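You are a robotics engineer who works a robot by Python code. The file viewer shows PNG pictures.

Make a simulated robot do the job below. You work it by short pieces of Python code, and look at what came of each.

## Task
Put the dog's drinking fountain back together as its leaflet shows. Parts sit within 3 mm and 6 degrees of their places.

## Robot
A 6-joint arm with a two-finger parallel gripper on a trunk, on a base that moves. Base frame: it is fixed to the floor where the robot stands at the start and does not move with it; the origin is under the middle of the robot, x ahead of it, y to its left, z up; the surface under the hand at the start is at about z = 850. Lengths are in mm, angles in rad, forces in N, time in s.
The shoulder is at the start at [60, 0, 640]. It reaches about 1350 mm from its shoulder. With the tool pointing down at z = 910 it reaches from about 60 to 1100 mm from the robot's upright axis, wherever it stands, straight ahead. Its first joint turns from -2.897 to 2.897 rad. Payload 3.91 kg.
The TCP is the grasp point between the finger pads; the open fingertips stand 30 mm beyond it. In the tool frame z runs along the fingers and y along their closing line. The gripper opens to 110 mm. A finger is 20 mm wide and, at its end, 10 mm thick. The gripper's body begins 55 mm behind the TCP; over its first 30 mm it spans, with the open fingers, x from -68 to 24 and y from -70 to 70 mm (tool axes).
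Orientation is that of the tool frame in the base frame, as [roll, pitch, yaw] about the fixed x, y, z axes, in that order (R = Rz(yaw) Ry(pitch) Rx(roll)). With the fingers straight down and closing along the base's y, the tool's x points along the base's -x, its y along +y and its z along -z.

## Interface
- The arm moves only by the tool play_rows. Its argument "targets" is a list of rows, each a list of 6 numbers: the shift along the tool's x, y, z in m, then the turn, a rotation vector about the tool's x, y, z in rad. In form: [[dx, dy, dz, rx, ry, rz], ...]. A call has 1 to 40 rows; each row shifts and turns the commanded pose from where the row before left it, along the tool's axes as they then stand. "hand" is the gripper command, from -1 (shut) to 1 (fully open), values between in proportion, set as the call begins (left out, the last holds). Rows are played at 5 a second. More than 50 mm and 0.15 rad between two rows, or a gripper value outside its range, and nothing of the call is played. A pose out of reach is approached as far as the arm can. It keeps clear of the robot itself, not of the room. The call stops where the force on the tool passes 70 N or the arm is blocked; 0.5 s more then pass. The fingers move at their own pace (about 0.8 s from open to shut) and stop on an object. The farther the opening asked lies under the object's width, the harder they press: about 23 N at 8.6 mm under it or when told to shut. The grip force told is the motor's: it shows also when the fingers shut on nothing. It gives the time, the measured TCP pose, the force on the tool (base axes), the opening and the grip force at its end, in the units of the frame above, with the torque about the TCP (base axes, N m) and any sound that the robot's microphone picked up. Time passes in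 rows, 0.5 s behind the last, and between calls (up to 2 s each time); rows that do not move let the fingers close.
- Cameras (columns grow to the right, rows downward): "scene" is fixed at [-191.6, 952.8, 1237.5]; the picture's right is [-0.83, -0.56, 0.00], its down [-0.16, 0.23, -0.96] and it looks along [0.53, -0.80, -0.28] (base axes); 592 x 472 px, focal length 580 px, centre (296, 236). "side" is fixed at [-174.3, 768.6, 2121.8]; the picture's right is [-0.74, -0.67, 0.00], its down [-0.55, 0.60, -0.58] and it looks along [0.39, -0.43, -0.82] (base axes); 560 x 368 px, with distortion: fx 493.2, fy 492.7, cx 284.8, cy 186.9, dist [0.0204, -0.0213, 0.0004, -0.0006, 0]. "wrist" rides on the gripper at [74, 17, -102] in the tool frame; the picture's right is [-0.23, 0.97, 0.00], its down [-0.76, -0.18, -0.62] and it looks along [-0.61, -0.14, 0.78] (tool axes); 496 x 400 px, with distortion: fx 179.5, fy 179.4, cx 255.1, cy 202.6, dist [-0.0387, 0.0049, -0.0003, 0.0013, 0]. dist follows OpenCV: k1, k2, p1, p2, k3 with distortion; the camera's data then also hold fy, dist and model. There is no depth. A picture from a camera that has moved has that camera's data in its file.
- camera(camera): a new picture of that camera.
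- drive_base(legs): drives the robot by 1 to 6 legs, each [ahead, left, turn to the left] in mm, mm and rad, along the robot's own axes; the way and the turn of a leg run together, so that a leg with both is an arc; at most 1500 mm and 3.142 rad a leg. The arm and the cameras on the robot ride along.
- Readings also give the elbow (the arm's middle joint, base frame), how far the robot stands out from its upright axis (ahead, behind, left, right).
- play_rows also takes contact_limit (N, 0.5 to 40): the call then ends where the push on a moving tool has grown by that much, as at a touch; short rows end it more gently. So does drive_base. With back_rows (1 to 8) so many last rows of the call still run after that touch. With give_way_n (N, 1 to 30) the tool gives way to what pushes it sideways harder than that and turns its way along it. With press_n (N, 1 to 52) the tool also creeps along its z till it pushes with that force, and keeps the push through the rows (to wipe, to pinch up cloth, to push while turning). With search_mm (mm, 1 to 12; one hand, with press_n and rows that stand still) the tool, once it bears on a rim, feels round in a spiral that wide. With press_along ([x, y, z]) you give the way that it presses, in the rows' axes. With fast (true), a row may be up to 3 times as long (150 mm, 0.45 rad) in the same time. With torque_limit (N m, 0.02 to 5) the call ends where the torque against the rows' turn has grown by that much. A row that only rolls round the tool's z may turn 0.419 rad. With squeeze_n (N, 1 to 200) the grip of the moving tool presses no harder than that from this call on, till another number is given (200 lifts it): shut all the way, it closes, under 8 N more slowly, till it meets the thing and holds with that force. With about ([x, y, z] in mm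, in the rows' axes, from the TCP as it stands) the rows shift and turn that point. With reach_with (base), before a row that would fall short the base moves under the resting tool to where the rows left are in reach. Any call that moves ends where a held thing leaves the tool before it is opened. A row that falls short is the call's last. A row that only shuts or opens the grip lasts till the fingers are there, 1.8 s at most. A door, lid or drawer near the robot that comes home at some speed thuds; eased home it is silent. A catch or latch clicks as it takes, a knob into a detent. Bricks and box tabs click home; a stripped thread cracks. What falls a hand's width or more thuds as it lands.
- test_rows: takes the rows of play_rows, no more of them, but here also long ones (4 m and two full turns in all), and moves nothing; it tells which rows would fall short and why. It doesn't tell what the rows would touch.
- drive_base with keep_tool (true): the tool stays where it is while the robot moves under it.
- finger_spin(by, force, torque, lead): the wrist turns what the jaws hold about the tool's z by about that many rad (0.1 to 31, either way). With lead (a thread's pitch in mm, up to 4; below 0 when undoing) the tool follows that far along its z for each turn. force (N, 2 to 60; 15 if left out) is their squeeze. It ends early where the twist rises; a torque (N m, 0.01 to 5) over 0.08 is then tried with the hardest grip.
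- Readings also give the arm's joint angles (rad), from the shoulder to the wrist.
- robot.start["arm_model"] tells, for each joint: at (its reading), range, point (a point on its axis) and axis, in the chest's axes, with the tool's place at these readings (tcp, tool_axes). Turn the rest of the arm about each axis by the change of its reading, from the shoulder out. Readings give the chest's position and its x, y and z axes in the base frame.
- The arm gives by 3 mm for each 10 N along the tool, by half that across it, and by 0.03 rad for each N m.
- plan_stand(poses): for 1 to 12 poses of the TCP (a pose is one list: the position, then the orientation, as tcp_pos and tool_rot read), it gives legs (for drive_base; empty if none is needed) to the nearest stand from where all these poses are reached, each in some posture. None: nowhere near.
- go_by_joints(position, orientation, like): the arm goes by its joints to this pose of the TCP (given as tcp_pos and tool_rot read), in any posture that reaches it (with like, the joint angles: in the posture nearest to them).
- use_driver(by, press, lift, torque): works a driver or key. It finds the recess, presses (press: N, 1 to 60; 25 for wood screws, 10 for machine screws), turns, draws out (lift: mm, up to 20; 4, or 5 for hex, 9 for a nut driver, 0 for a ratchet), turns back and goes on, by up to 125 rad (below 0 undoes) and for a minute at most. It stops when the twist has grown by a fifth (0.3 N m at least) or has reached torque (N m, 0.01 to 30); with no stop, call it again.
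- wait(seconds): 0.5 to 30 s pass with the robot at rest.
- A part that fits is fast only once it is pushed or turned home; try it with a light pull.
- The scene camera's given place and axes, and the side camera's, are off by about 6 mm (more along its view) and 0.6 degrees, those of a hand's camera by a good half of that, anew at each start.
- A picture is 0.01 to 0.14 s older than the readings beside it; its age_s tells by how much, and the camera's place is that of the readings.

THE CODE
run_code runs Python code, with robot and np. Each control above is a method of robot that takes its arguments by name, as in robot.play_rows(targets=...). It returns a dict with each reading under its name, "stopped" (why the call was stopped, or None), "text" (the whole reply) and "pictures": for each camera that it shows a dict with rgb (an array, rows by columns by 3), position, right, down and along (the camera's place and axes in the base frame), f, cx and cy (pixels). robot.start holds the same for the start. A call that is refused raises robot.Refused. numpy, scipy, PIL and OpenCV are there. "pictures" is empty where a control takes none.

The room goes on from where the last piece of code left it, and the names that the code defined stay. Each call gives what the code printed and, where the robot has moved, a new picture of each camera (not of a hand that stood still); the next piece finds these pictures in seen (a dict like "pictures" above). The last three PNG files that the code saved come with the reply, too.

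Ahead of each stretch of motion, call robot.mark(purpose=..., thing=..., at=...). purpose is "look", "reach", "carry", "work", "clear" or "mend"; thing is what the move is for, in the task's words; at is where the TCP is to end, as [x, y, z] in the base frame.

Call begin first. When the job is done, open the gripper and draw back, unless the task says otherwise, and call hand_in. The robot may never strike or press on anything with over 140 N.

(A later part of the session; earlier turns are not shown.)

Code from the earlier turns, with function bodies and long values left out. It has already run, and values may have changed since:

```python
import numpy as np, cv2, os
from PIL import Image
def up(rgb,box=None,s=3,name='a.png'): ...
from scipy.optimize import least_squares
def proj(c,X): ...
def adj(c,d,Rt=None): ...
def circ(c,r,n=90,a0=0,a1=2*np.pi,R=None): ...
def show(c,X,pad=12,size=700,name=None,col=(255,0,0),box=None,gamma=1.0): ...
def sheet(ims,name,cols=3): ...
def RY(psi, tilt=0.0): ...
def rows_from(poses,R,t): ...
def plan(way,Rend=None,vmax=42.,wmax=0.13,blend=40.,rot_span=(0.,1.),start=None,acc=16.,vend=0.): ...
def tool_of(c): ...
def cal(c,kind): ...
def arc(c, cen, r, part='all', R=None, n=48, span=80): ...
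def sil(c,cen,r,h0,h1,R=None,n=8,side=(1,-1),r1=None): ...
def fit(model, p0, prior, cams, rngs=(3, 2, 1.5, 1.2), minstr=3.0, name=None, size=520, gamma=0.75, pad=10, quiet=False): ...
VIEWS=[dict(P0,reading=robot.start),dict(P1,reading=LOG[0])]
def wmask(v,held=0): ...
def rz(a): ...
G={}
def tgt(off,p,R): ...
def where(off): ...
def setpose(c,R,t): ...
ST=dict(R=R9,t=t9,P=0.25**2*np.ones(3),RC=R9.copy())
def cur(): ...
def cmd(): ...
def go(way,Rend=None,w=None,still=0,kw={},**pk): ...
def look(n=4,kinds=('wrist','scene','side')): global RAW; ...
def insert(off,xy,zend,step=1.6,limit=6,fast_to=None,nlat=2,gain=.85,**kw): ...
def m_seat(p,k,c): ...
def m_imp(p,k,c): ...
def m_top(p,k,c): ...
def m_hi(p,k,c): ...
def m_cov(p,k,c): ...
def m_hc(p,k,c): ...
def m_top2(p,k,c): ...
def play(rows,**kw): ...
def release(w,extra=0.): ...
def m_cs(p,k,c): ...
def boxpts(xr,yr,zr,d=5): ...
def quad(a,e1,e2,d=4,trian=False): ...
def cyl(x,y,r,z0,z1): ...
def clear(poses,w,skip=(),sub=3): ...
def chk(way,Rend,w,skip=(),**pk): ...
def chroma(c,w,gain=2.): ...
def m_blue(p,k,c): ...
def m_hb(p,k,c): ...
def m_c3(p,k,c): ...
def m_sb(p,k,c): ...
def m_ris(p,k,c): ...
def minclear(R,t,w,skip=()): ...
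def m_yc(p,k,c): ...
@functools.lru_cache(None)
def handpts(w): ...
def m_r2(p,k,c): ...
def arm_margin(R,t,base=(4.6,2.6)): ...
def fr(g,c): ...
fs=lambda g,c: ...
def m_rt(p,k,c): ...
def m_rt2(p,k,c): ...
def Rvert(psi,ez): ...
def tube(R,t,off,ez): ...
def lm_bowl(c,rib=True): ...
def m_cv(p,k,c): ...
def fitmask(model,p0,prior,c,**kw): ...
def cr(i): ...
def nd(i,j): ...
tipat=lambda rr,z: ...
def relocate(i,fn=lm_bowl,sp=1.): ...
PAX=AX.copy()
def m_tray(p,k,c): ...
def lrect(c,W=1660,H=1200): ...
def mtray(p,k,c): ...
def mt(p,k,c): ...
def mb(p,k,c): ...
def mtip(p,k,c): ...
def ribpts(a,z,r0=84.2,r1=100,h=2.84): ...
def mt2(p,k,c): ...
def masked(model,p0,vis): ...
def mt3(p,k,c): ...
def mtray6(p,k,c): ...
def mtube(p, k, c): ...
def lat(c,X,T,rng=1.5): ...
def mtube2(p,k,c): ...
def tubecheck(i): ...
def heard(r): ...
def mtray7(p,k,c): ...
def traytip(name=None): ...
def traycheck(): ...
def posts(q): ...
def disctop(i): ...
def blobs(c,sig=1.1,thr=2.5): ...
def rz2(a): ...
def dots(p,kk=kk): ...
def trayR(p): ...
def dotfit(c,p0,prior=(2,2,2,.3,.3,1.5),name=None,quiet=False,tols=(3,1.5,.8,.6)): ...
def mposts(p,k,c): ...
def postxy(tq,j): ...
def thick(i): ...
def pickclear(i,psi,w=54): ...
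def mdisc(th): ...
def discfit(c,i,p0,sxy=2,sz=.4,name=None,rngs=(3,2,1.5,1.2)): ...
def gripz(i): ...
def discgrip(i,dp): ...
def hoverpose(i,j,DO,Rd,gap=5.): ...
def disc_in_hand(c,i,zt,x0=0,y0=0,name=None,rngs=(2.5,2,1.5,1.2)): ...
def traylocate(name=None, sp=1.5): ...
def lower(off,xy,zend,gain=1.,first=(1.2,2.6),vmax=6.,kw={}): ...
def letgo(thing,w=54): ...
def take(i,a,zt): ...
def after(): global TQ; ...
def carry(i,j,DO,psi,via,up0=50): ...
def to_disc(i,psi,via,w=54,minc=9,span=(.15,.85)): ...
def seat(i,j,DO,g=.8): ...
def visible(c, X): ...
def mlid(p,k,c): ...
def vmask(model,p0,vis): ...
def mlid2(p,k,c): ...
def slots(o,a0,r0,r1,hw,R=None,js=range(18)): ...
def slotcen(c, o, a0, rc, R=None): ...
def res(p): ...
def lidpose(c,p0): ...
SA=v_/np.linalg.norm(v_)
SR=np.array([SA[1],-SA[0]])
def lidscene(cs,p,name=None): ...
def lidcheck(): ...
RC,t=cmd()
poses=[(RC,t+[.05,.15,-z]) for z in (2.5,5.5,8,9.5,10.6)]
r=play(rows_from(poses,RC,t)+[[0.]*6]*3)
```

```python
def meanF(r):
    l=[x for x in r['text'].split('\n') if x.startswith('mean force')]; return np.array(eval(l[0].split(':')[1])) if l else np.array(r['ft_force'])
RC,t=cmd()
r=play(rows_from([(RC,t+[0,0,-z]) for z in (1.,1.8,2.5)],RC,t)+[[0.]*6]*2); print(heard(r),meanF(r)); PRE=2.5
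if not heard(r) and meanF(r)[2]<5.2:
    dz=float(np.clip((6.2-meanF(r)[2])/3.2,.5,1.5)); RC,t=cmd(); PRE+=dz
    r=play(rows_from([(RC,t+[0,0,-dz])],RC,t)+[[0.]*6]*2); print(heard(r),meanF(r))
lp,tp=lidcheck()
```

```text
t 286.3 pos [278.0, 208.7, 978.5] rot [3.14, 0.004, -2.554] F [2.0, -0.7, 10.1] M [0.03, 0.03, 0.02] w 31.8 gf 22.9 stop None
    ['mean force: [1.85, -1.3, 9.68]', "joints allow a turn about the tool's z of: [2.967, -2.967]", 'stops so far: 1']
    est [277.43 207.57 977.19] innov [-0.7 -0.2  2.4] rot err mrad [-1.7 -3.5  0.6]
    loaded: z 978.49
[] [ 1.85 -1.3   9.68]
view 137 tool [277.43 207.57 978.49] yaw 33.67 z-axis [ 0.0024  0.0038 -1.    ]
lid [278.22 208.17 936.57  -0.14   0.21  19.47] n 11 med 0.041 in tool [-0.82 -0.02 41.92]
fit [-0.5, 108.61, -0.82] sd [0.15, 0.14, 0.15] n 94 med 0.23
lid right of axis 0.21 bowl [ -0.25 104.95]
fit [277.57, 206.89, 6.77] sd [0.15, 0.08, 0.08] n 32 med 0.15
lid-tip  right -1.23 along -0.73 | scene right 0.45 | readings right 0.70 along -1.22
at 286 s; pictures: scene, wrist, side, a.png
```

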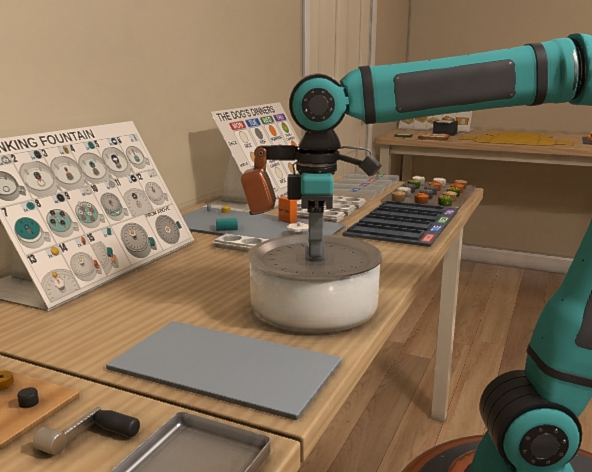

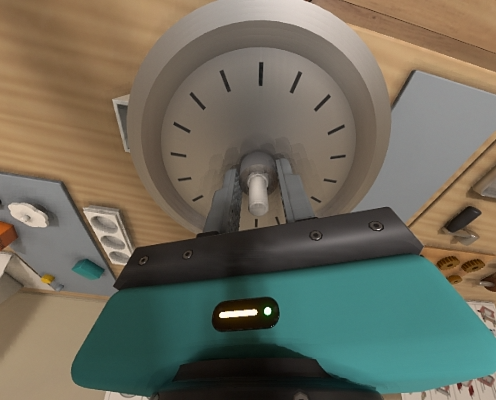

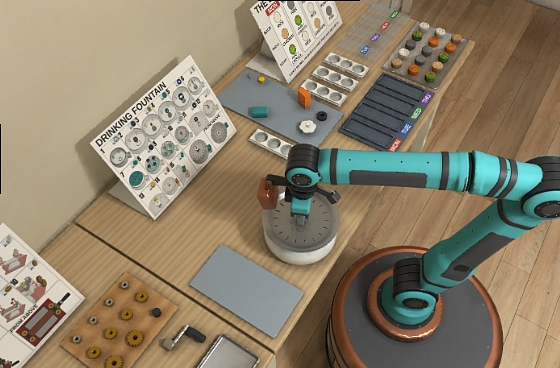

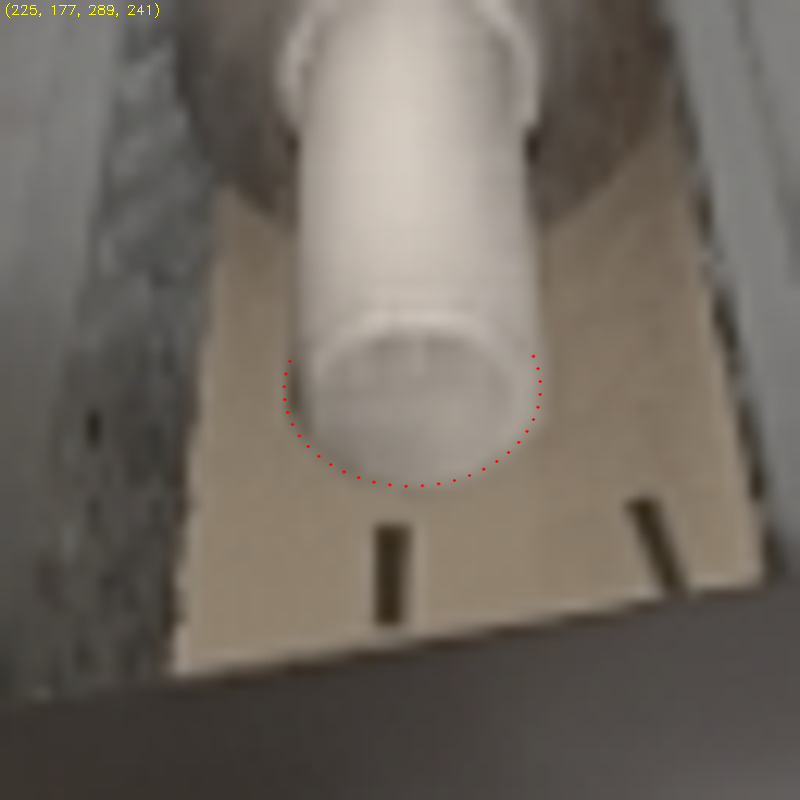

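```python
letgo('steel lid',48)
cw,cs,cd=look(8)
lp=lidpose(cw,np.r_[where([-.89,-.09,42.0]),0,0,19.4]); s_=lidscene(cs,lp)
def mhub(p,k,c): return [arc(c,[p[0],p[1],lp[2]+p[2]],p[3],(-75,75),n=60),arc(c,[p[0],p[1],lp[2]+p[2]],p[4],(-60,60),n=60)]
def mtb(p,k,c):
    o=np.r_[p[:2],0]; return [sil(c,o,p[2],968,990,n=20)]
tb=fit(mtb,[lp[0],lp[1],6.5],[1,1,.05],[cw],minstr=2.,rngs=(2,1.5,1.2))
print('lid-tube along',(lp[:2]-tb[:2])@SA)
show(cw,[circ(lp[:3]+[0,0,22.7],15.9,48),circ(lp[:3]+[0,0,22.7],10,36),circ(np.r_[lp[:2],963],8.5,30),circ(np.r_[lp[:2],993.7],6.5,30)],size=900,name='a.png',pad=8,gamma=1.1)
up(cs['rgb'],(285,205,350,280),14,'s.png')
```

```text
t 288.0 pos [277.7, 209.0, 978.6] rot [3.14, 0.002, -2.553] F [0.8, -1.4, -0.2] M [0.02, 0.02, 0.02] w 47.6 gf 0.2 stop None
    ['mean force: [0.3, -0.35, 0.42]', "joints allow a turn about the tool's z of: [2.967, -2.967]", 'stops so far: 1']
    est [276.96 207.75 978.53] innov [-0.7  0.2  0. ] rot err mrad [-1.8 -1.7 -0.3]
[]
view 138 tool [276.96 207.75 978.53] yaw 33.7 z-axis [ 0.0016  0.0034 -1.    ]
lid [278.04 208.11 936.49  -0.12   0.15  19.53] n 10 med 0.033 in tool [-0.97 -0.37 42.05]
fit [-0.69, 108.59, -0.68] sd [0.14, 0.13, 0.14] n 95 med 0.2
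lid right of axis 0.19 bowl [ -0.25 104.95]
fit [275.1, 206.25, 6.51] sd [0.8, 0.33, 0.06] n 40 med 0.17
lid-tube along -0.013864816483076085
at 288 s; pictures: scene, wrist, side, a.png, s.png
```

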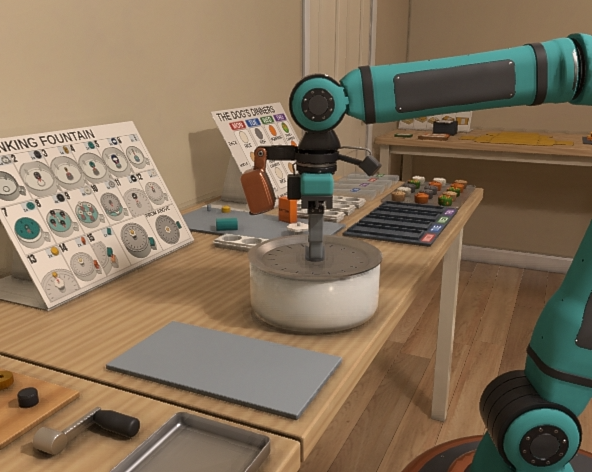

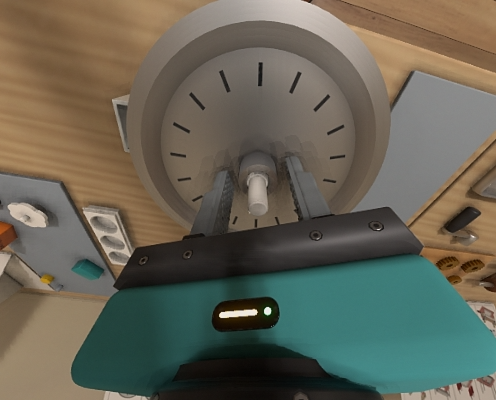

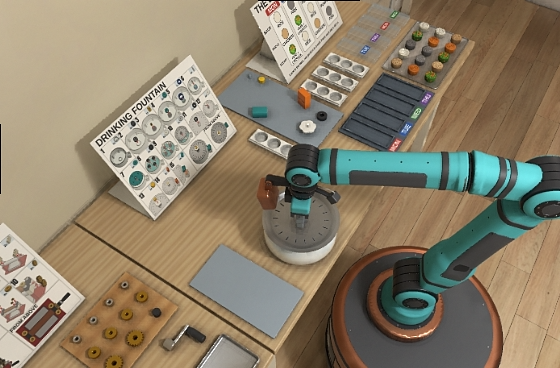

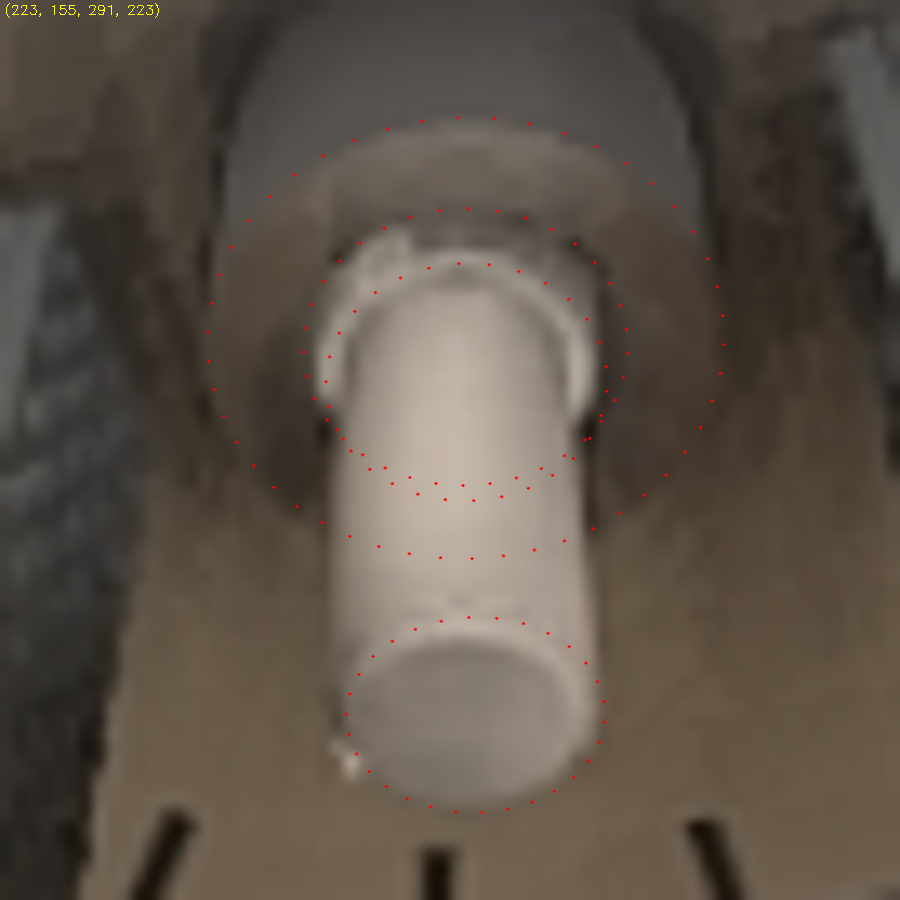

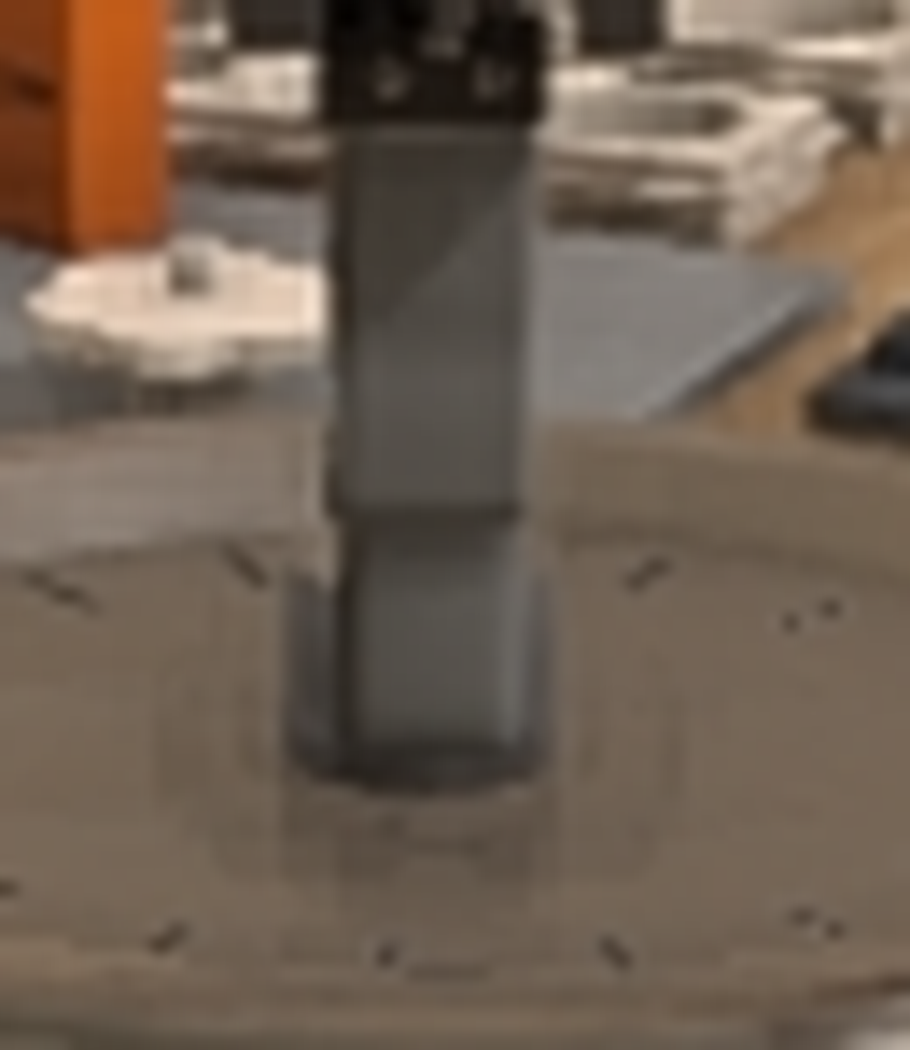

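```python
LID=np.r_[np.array(PAX[:2])+SA*(-.5)+SR*.25,936.5,0,0,19.45]
SE=np.array(G['seal'][:2])
X=[circ(np.r_[SE,869.2],17.7,24),circ([525.6,-110,877],28.5,24),circ([805.5,-180.3,869],11.5,12),np.array([[638,-186,917],[633,-209,917],[591,-200,917],[595,-177,917],[703,-28,878.5],[667,-62,878.5],[689,-84,878.5],[724,-51,878.5]])]
sheet([show(cd,X,size=750),show(cw,X,size=750)],'a.png',2)
ST['t']=ST['t']+[.3,0,-3.]
RC,t=cmd(); Rs=RY(105,0)
way=[np.r_[t[:2],1052],[380,40,1045],np.r_[SE,965],np.r_[SE,890.]]; kw=dict(rot_span=(.15,.8),acc=14,blend=26)
chk(way,Rs,47,skip=('sleeve',),**kw)
for R_,t_ in plan(way,Rs,start=cmd(),**kw)[:7]: print(np.round(t_),minclear(R_,t_,47,skip=('sleeve',)))
```

```text
18 rows; every row is in reach {'tube': (13, 'fing', [277, 208, 985]), 'battery': (21, 'fing', [527, -189, 890])}
[277. 208. 985.] {'bowl': (64, 'fing'), 'tube': (13, 'fing')}
[ 277.  208. 1007.] {'bowl': (72, 'fing'), 'tube': (16, 'fing')}
[ 279.  204. 1043.] {'tube': (23, 'fing')}
[ 299.  172. 1051.] {'tube': (26, 'fing')}
[ 320.  138. 1049.] {'bowl': (76, 'fing'), 'tube': (46, 'fing')}
[ 341.  104. 1048.] {'bowl': (75, 'fing')}
[ 362.   70. 1046.] {'bowl': (76, 'fing')}
at 288 s; pictures: scene, wrist, side, a.png
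```

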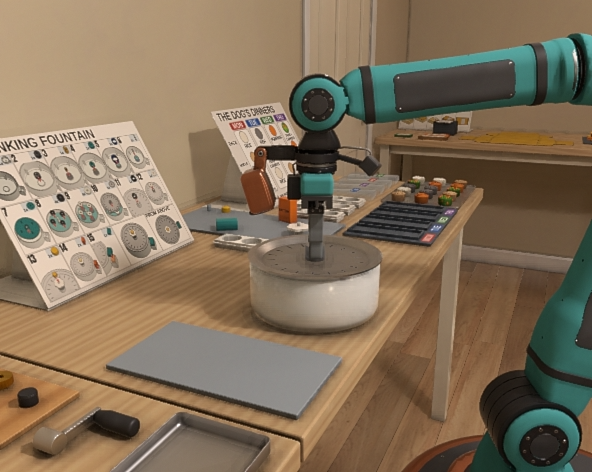

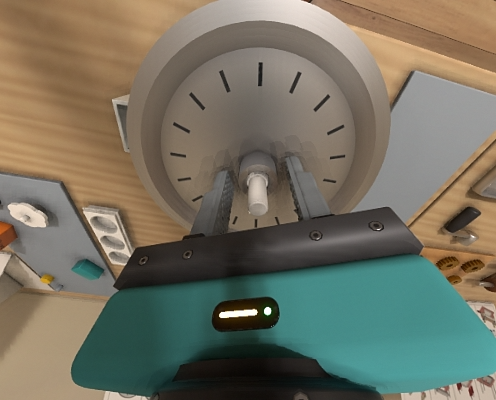

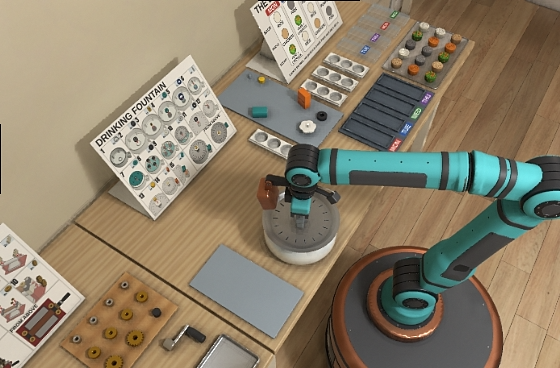

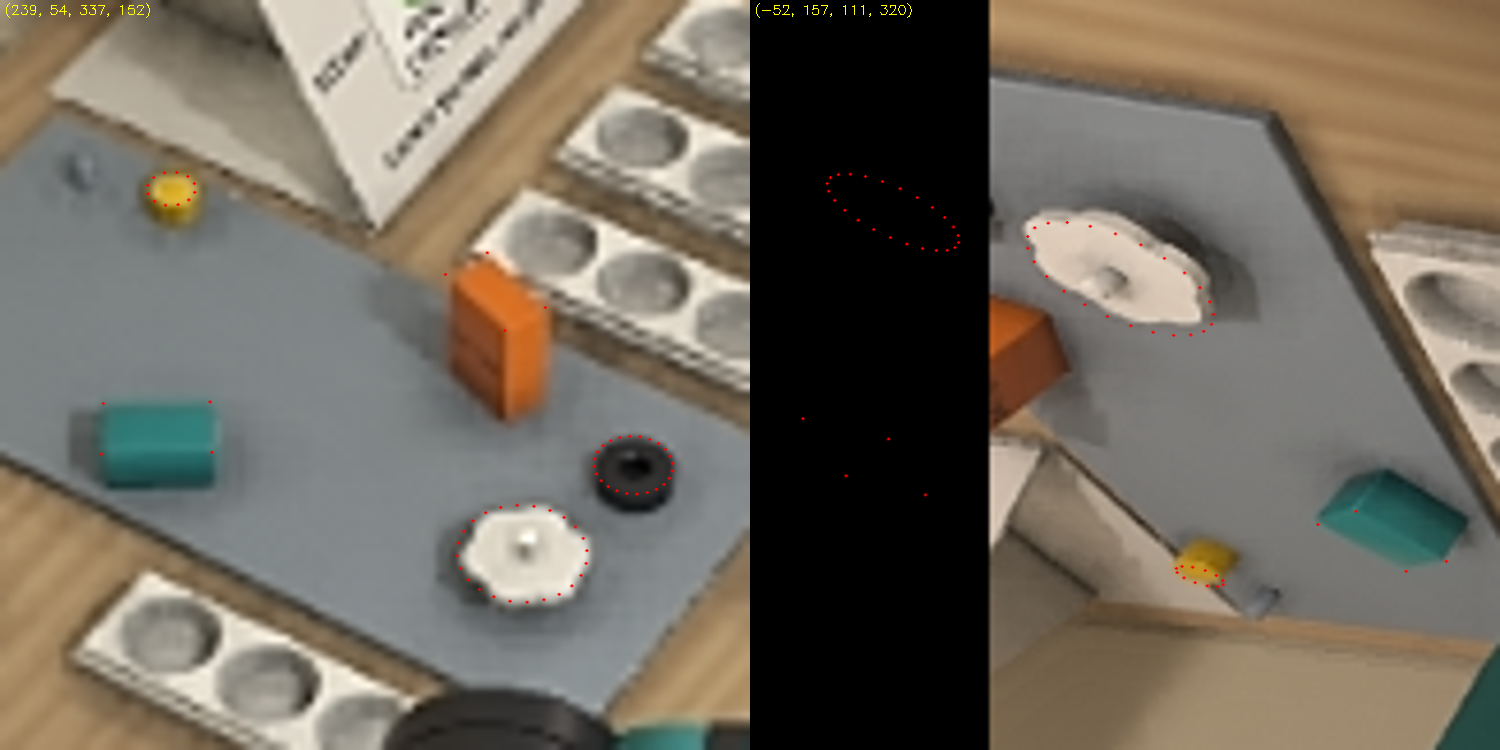

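```python
robot.mark(purpose='reach',thing='seal ring',at=[527.4,-189.4,890])
way=[np.r_[t[:2],1060],[380,40,1048],np.r_[SE,965],np.r_[SE,890.5]]
r=go(way,Rs,w=47,**kw); print(heard(r))
cw,cs,cd=look(6)
def mseal(p,k,c):
    o=np.array(p[:3]); return [arc(c,o-[0,0,.4],p[3],(110,250),n=120),arc(c,o-[0,0,p[5]-.4],p[3],(-65,65),n=120),arc(c,o,p[4],'all',n=32)]
sq=fitmask(mseal,[SE[0],SE[1],869.2,17.7,8,13],[3,3,.3,.5,1,.4],cw,minstr=2.,rngs=(4,3,2,1.5,1.2),name='a.png',size=800,gamma=.6)
R,t=cur(); print(R.T@(sq[:3]-t)); up(cw['rgb'],None,3,'w.png')
```

```text
t 292.7 pos [529.4, -189.3, 890.2] rot [-3.139, 0.0, -1.309] F [-0.3, 0.3, -0.6] M [0.04, 0.0, -0.06] w 47.6 gf 0.1 stop None
    ["joints allow a turn about the tool's z of: [5.061, -0.698]", 'stops so far: 1']
    est [ 528.21 -189.67  889.99] innov [ 0.8 -0.3 -0.5] rot err mrad [ 1.3 -1.1  0.2]
[]
view 139 tool [ 528.21 -189.67  889.99] yaw 104.99 z-axis [ 0.001   0.0014 -1.    ]
fit [525.09, -188.91, 869.2, 17.91, 7.91, 12.8] sd [0.06, 0.2, 0.3, 0.08, 0.1, 0.35] n 112 med 0.08
[-1.5230441   2.84512375 20.78489265]
at 293 s; pictures: scene, wrist, side, a.png, w.png
```

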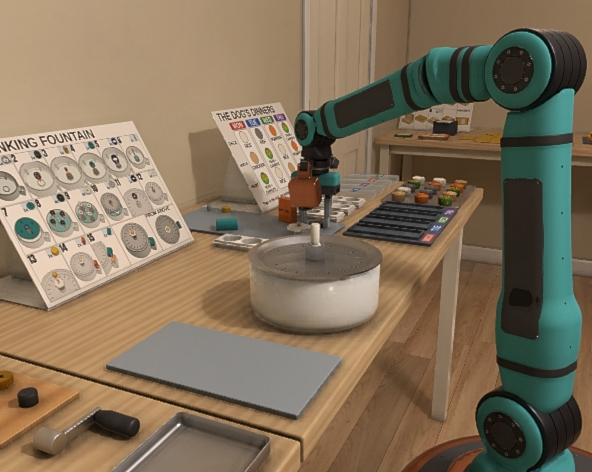

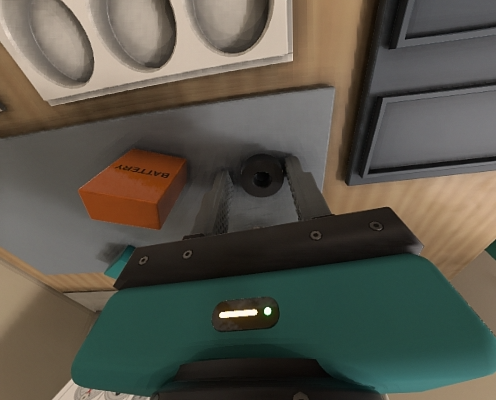

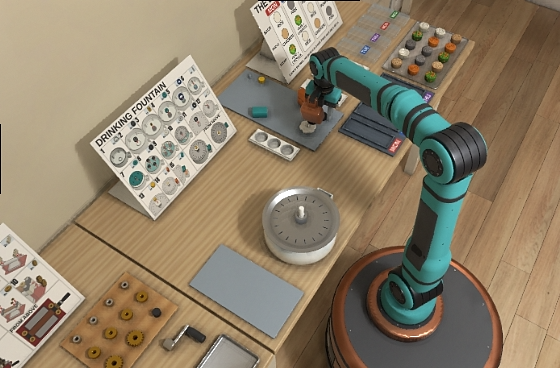

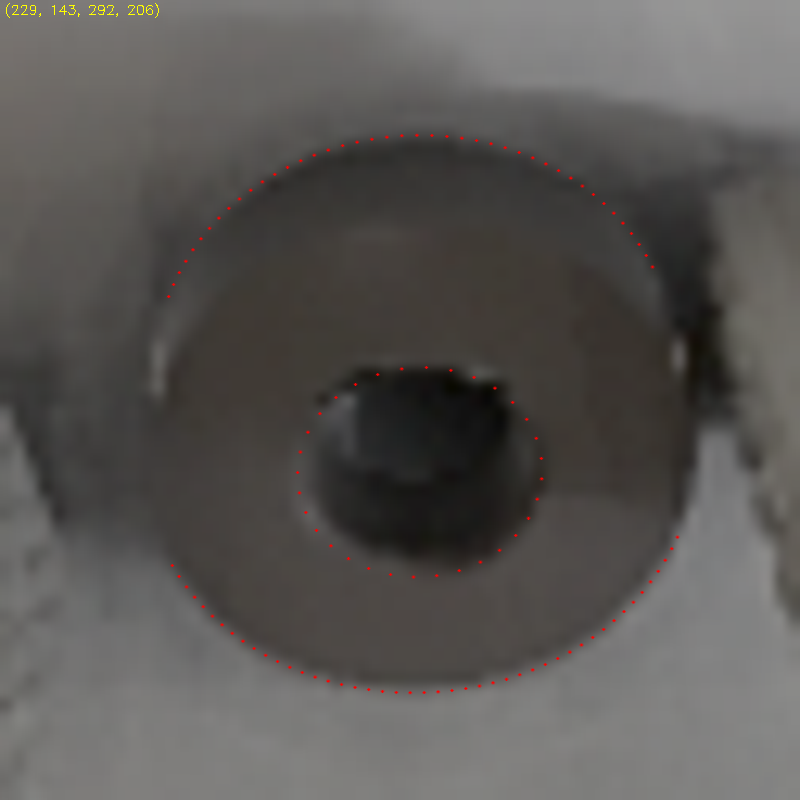

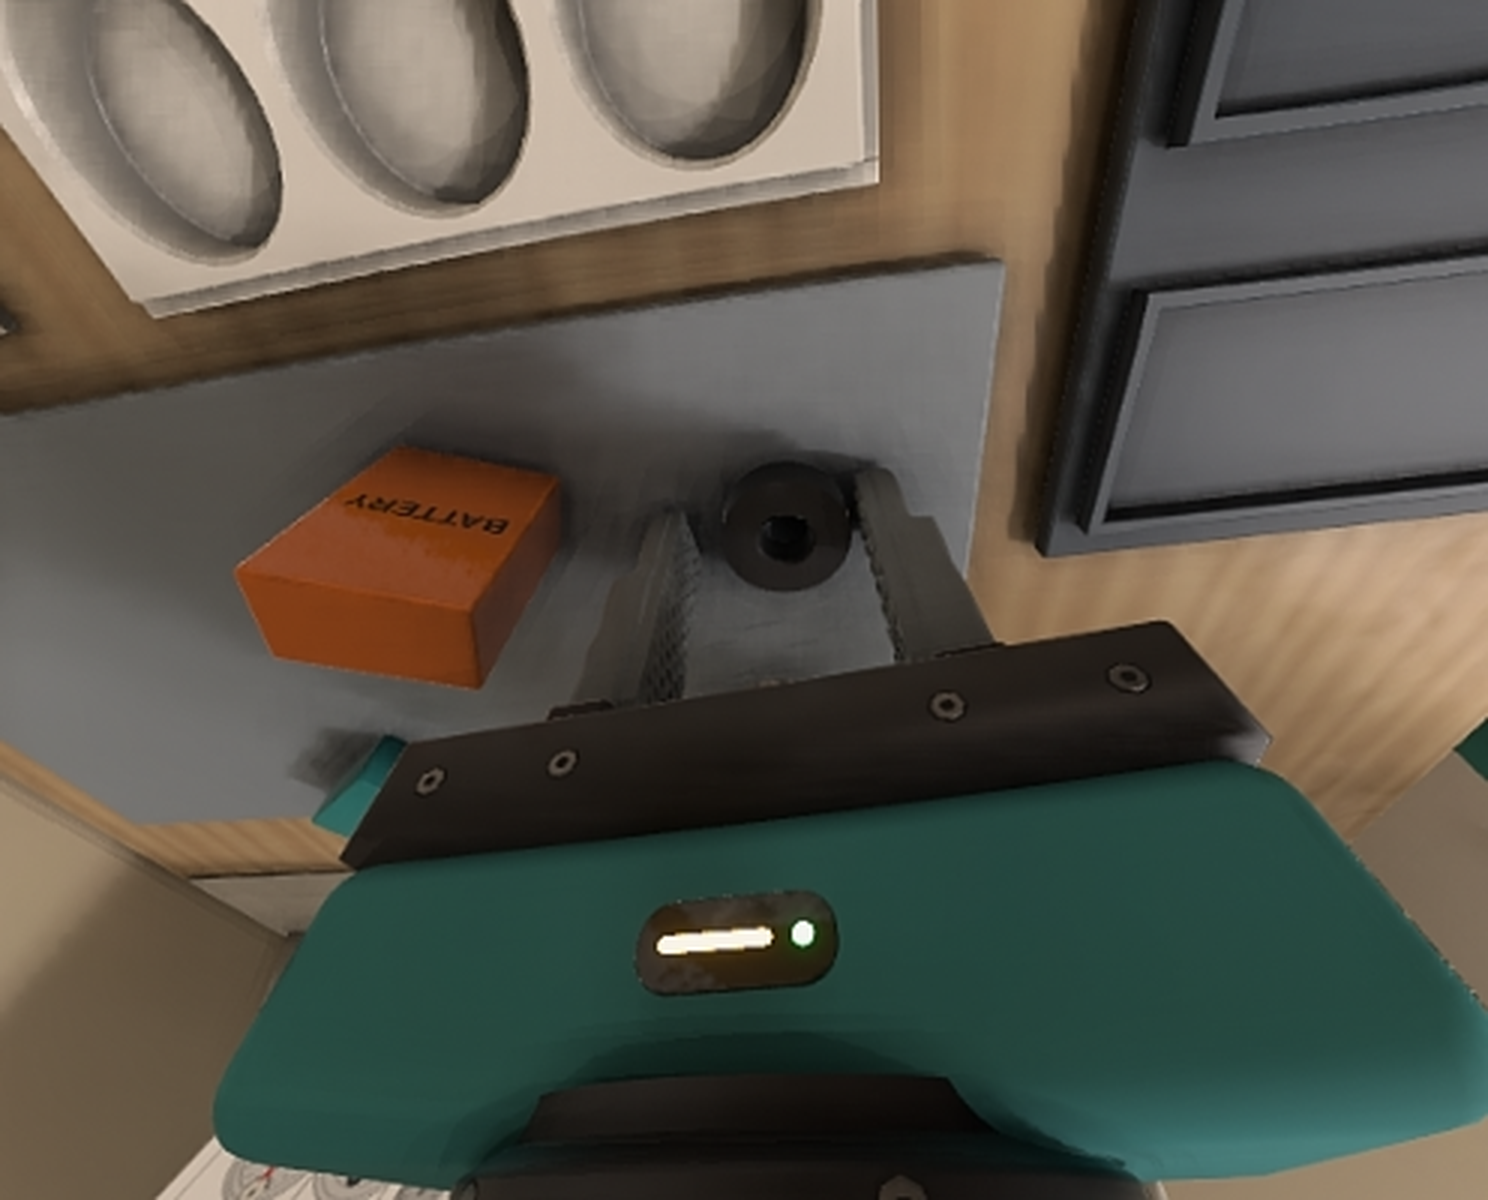

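```python
RC,t=cmd()
r=play(rows_from([(RC,t+RC@[-1.,2.6,0])],RC,t)+[[0.]*6]*2,hand=-1.)
cw,cs,cd=look(6); R,t=cur(); zt=t[2]-869.2
def ring_in_hand(c,zt,x0,r0=17.9,th=12.8,rh=7.9,name=None):
    R,t=cur(); Rm=R@np.diag([1,-1,-1.]); e=Rm[:,2]
    def m1(p,k,cc): o=t+R@[p[0],p[1],zt]; return [arc(cc,o-e*.4,p[2],(110,250),R=Rm,n=120),arc(cc,o-e*(th-.4),p[2],(-65,65),R=Rm,n=120)]
    def m2(p,k,cc): o=t+R@[p[0],p[1],zt]; return [arc(cc,o,p[2],'all',R=Rm,n=32)]
    a=fitmask(m1,[x0,0,r0],[1.5,1.5,.3],c,minstr=2.,quiet=True); b=fitmask(m2,[a[0],a[1],rh],[1,1,.2],c,minstr=1.5,rngs=(1.2,1.),quiet=True)
    print('in hand: outline',np.round(a,2),'hole',np.round(b,2))
    if name: show(c,[e_[0] for e_ in m1(a,0,c)+m2(b,0,c)],name=name,size=700,gamma=.6)
    return a,b
a,b=ring_in_hand(cw,zt,-.5); print(zt,r['gripper_width'])
SO=np.array([a[0],0,zt+12.8])
Rp_=RY(122,0); hov=tgt(SO,[PAX[0]-.8,PAX[1]-.3,1001],Rp_); RC,t=cmd()
way=[t+[0,0,70],[420,-20,1040],[300,170,1058],hov+[0,0,18],hov]; kw=dict(rot_span=(.15,.8),acc=14,blend=30)
chk(way,Rp_,36,skip=('sleeve',),**kw)
robot.mark(purpose='carry',thing='seal ring',at=[float(hov[0]),float(hov[1]),1005])
r=go(way,Rp_,**kw); print(heard(r))
cw,cs,cd=look(6)
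up(cw['rgb'],(130,20,390,240),5,'w.png'); up(cs['rgb'],(285,180,350,270),12,'s.png')
```

```text
t 293.4 pos [526.2, -188.3, 889.0] rot [-3.141, 0.002, -1.309] F [-0.3, 0.1, 0.4] M [-0.01, 0.0, 0.02] w 34.9 gf 22.8 stop None
    ['mean force: [-0.12, 0.23, 0.37]', "joints allow a turn about the tool's z of: [5.061, -0.698]", 'stops so far: 1']
    est [ 525.11 -188.94  889.72] innov [-0.6  0.8 -0.5] rot err mrad [ 0.7 -3.  -0.3]
view 140 tool [ 525.11 -188.94  889.72] yaw 105.02 z-axis [ 0.      0.0032 -1.    ]
in hand: outline [-1.27 -0.1  17.93] hole [-0.99  0.72  7.64]
20.515700308896612 34.9
16 rows; every row is in reach {'battery': (28, 'fing', [525, -189, 907]), 'tube': (14, 'fing', [279, 206, 1034])}
t 297.5 pos [281.3, 205.3, 1034.8] rot [3.14, 0.003, -1.01] F [0.1, 0.5, 0.1] M [0.01, 0.02, 0.01] w 34.9 gf 23.3 stop None
    ["joints allow a turn about the tool's z of: [4.538, -1.396]", 'stops so far: 1']
    est [ 279.72  204.95 1034.49] innov [ 0.4 -1.2  0.2] rot err mrad [-1.7 -3.7 -1.2]
[]
view 141 tool [ 279.72  204.95 1034.49] yaw 122.07 z-axis [-0.0034  0.0022 -1.    ]
at 298 s; pictures: scene, wrist, side, w.png, s.png
```

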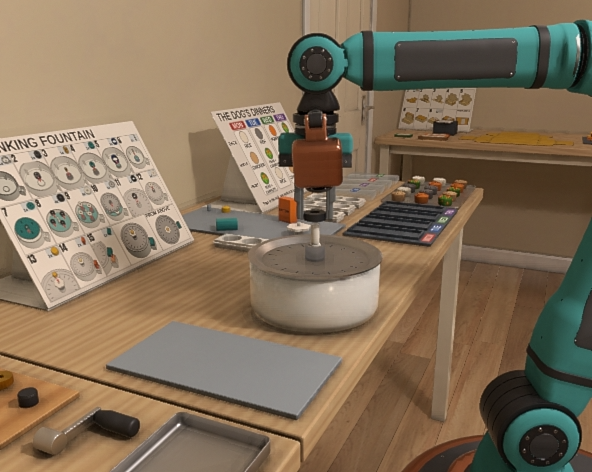

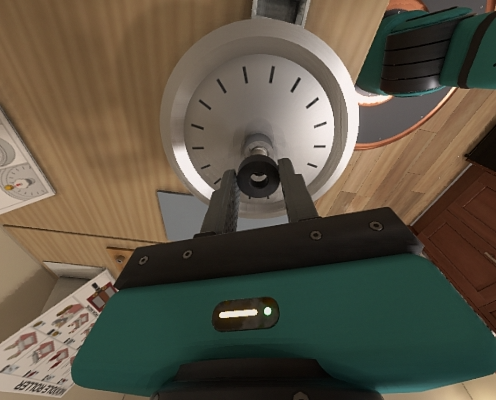

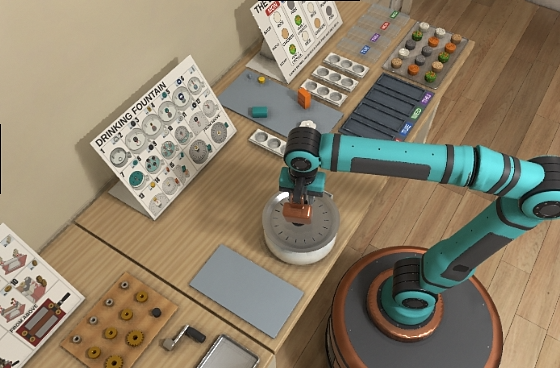

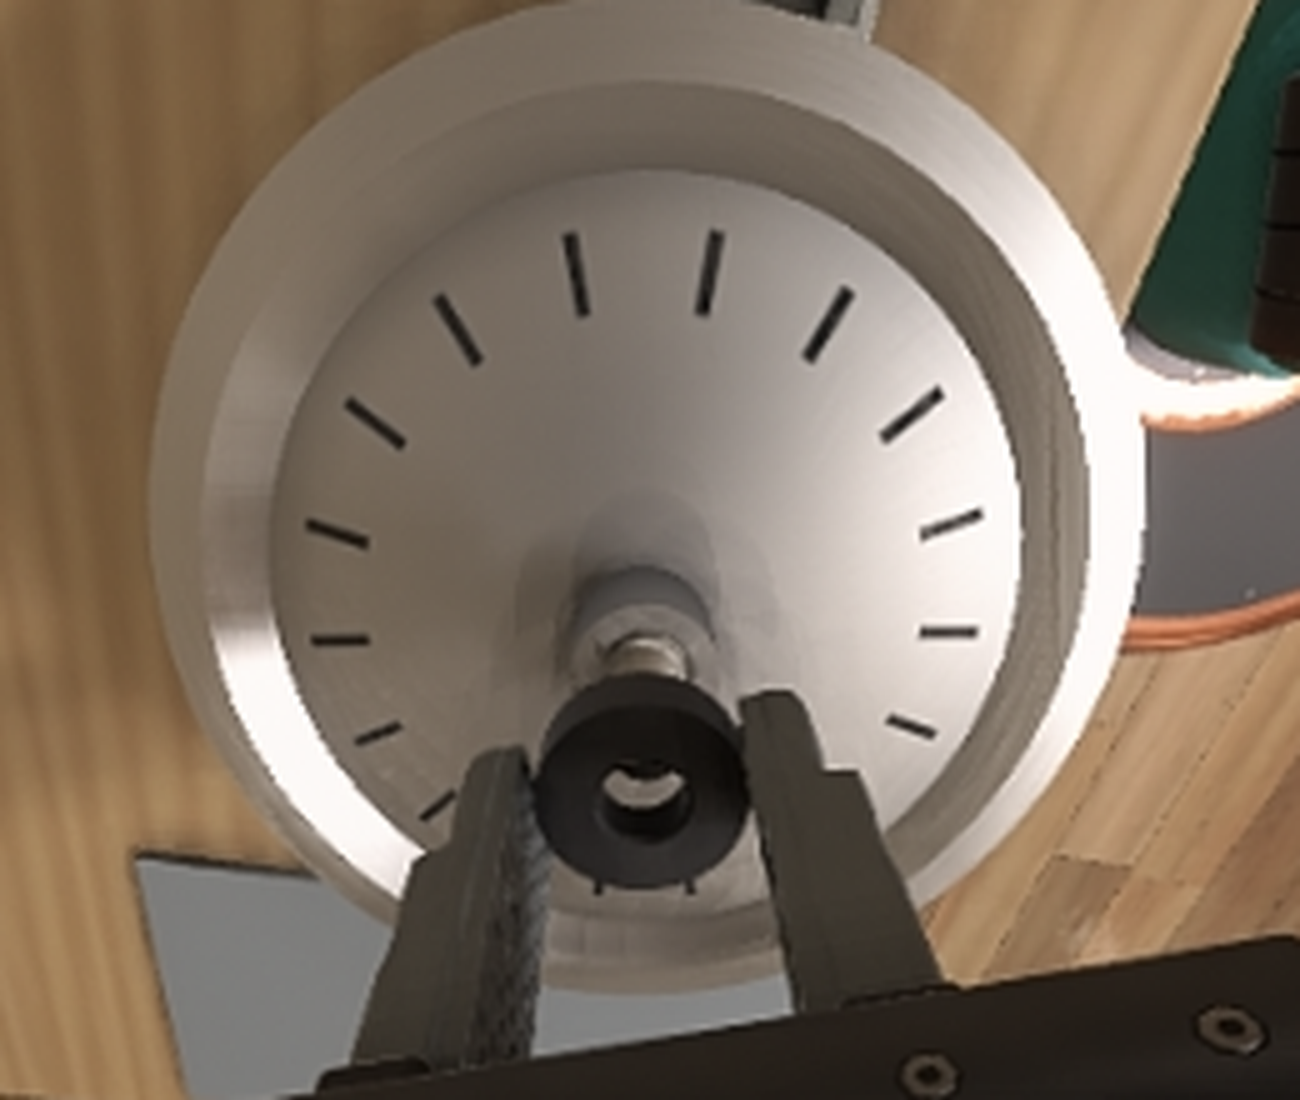

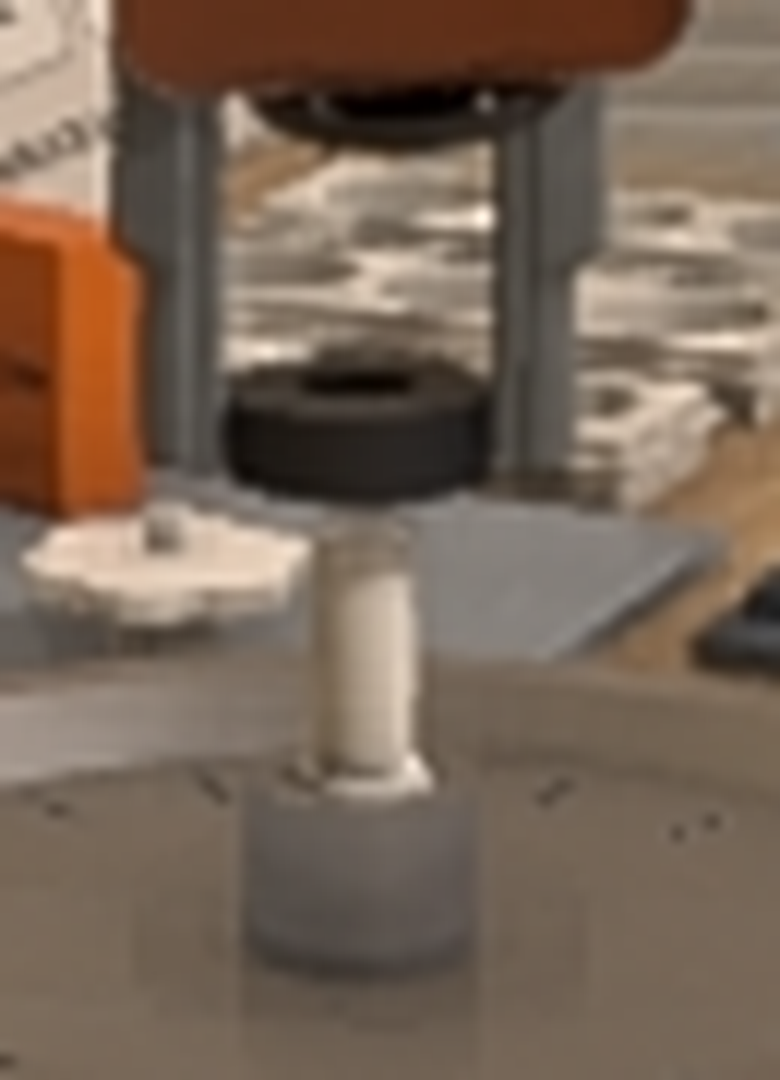

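```python
def lidlocate(sp=2.):
    raw=VIEWS[-1]['wrist']; cm=lambda p:cal(adj(raw,p),'wrist'); p=np.zeros(6); pr=np.array([sp]*3+[.0015,.0015,.004])
    for it in range(2):
        c=cm(p); c['mask']=wmask(VIEWS[-1]); S=slotcen(c,LID[:3],LID[5],71.22,None)
        S={j:uv for j,uv in S.items() if np.linalg.norm(uv-[258,178])>HELD}
        X=np.array([LID[:3]+[71.22*np.cos(np.radians(LID[5]+20*j)),71.22*np.sin(np.radians(LID[5]+20*j)),0] for j in S]); U=np.array(list(S.values()))
        s=least_squares(lambda q:np.r_[((proj(cm(q),X)-U)/.08).ravel(),q/pr],p,loss='cauchy',x_scale=pr); p=s.x
    R,t=tool_of(adj(raw,p)); print('on lid',np.round(t,2),'shift',np.round(t-ST['t'],2),'rot',np.round(p[3:]*1e3,1),'n',len(S),'med',np.round(np.median(np.abs(s.fun))*.08,3))
    ST['R'],ST['t'],ST['P']=R,t,np.ones(3)*.15**2; setpose(raw,R,t); VIEWS[-1]['tool']=(R,t)
    return cal(raw,'wrist')
HELD=34
c2=lidlocate()
a,b=ring_in_hand(c2,zt,SO[0]); 
print('ring bottom',where(SO),'rel',np.round([(where(SO)[:2]-PAX[:2])@SR,(where(SO)[:2]-PAX[:2])@SA],2))
im=show(c2,[circ(LID[:3]+[0,0,22.7],15.9,48),circ(np.r_[PAX[:2],963],8.5,30),circ(np.r_[PAX[:2],963],6.5,30)],box=(238,130,280,168),size=800,gamma=1.1)
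def lats(c,o,r_,a_,b_): return [lat(c,*sil(c,np.r_[o[:2],0],r_,a_,b_,n=10,side=(s,))) for s in (1,-1)]
print('scene hub',lats(cs,LID,15.9,942,957),'tube',lats(cs,PAX,6.5,967,988),'ring',lats(cs,where(SO),17.9,1003,1011))
Image.fromarray(im).save('a.png')
```

```text
on lid [ 281.24  205.41 1034.34] shift [ 1.52  0.46 -0.15] rot [0.2 4.8 0. ] n 11 med 0.035
in hand: outline [-1.34 -0.09 17.84] hole [-1.45 -0.03  7.86]
ring bottom [ 280.58  206.61 1001.03] rel [-0.47  1.35]
scene hub [np.float64(0.07), np.float64(-0.3)] tube [np.float64(0.57), np.float64(-0.31)] ring [np.float64(-0.31), np.float64(0.3)]
at 298 s; pictures: a.png
```

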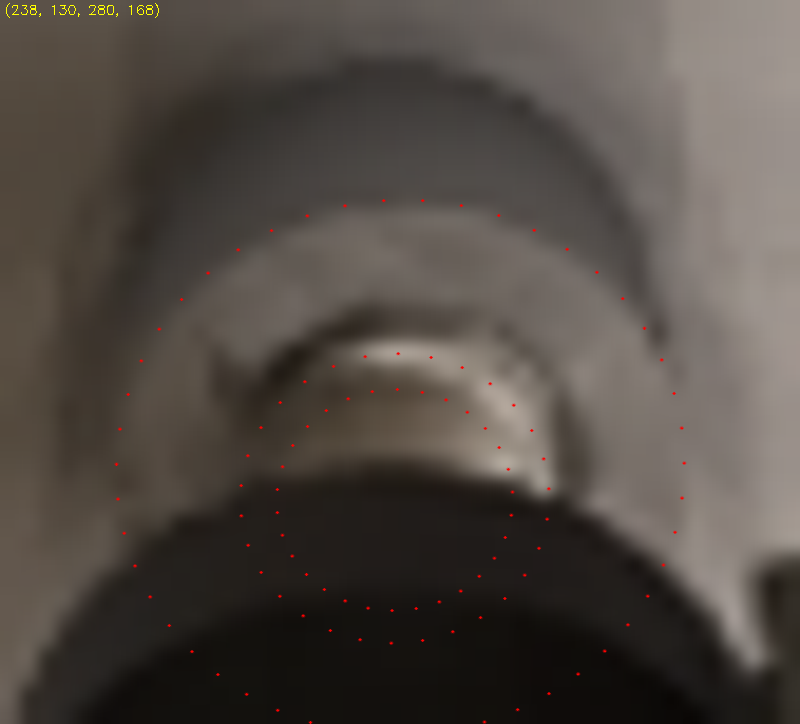

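```python
LID[:2]-=SR*.22; ST['t'][:2]-=SR*.22; SO[0]=-1.35; SO[1]=-.05
def rel(off): e=where(off); return np.round([(e[:2]-PAX[:2])@SR,(e[:2]-PAX[:2])@SA,e[2]],2)
RC,t=cmd(); p_=where(SO); d=np.r_[(np.array(PAX[:2])-p_[:2])*.8,996.8-p_[2]]
r=play(rows_from([(RC,t+d*[.8,.8,.4]),(RC,t+d)],RC,t))
cw,cs,cd=look(6); c2=lidlocate(); print('ring',rel(SO))
```

```text
t 298.3 pos [280.6, 206.1, 1030.6] rot [3.14, 0.003, -1.01] F [-0.3, -0.5, 0.7] M [-0.01, 0.0, -0.01] w 34.9 gf 23.6 stop None
    ["joints allow a turn about the tool's z of: [4.538, -1.396]", 'stops so far: 1']
    est [ 280.07  205.97 1030.18] innov [-1.  -0.3  0.2] rot err mrad [-1.4 -2.8 -1.4]
view 142 tool [ 280.07  205.97 1030.18] yaw 122.09 z-axis [-0.003   0.0019 -1.    ]
on lid [ 280.46  206.05 1030.31] shift [0.4  0.07 0.13] rot [ 0.2  3.1 -0.7] n 11 med 0.02
ring [ -0.14   0.32 997.  ]
at 298 s; pictures: scene, wrist, side
```

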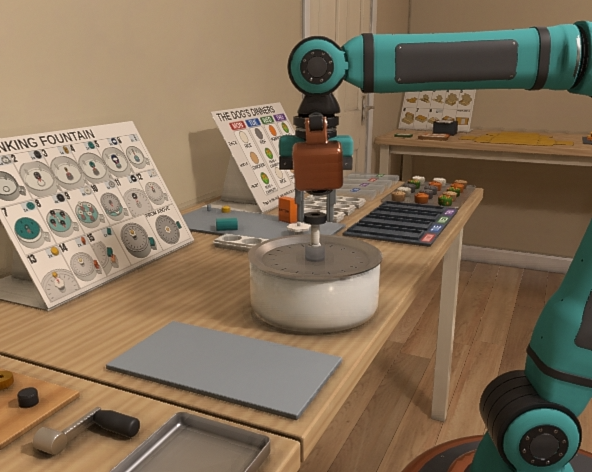

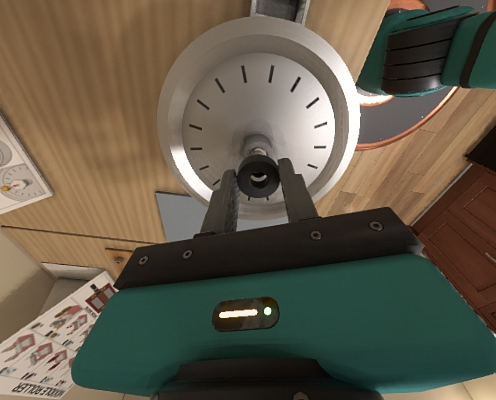

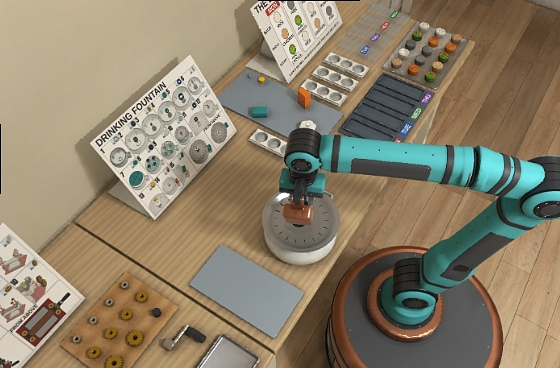

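```python
RC,t=cmd(); d=np.r_[-SA*.15+SR*.05,0]
r=play(rows_from([(RC,t+d+[0,0,-z]) for z in (1.,3.,6,9.5,13,16)],RC,t),hand=-1.,squeeze_n=2.5); print(heard(r))
cw,cs,cd=look(6); c2=lidlocate(); print('ring',rel(SO)); a,b=ring_in_hand(c2,zt,SO[0])
show(c2,[circ(np.r_[PAX[:2],994.4],6.0,24)],size=800,name='a.png',pad=22,gamma=.7);
```

```text
t 299.8 pos [278.5, 206.2, 1014.4] rot [3.14, 0.003, -1.01] F [0.6, 1.0, -0.9] M [-0.01, -0.01, 0.0] w 35.8 gf 3.9 stop None
    ["joints allow a turn about the tool's z of: [4.538, -1.396]", 'stops so far: 1']
    est [ 279.32  206.19 1014.36] innov [-2.7  0.1  0.1] rot err mrad [-2.6 -3.3 -0.8]
[]
view 143 tool [ 279.32  206.19 1014.36] yaw 122.05 z-axis [-0.0043  0.0017 -1.    ]
on lid [ 280.1   205.61 1013.99] shift [ 0.78 -0.58 -0.36] rot [ 0.1  1.  -0.4] n 11 med 0.033
ring [  0.5    0.48 980.68]
in hand: outline [-1.38 -0.06 17.82] hole [-0.51 -0.    7.41]
at 300 s; pictures: scene, wrist, side, a.png
```

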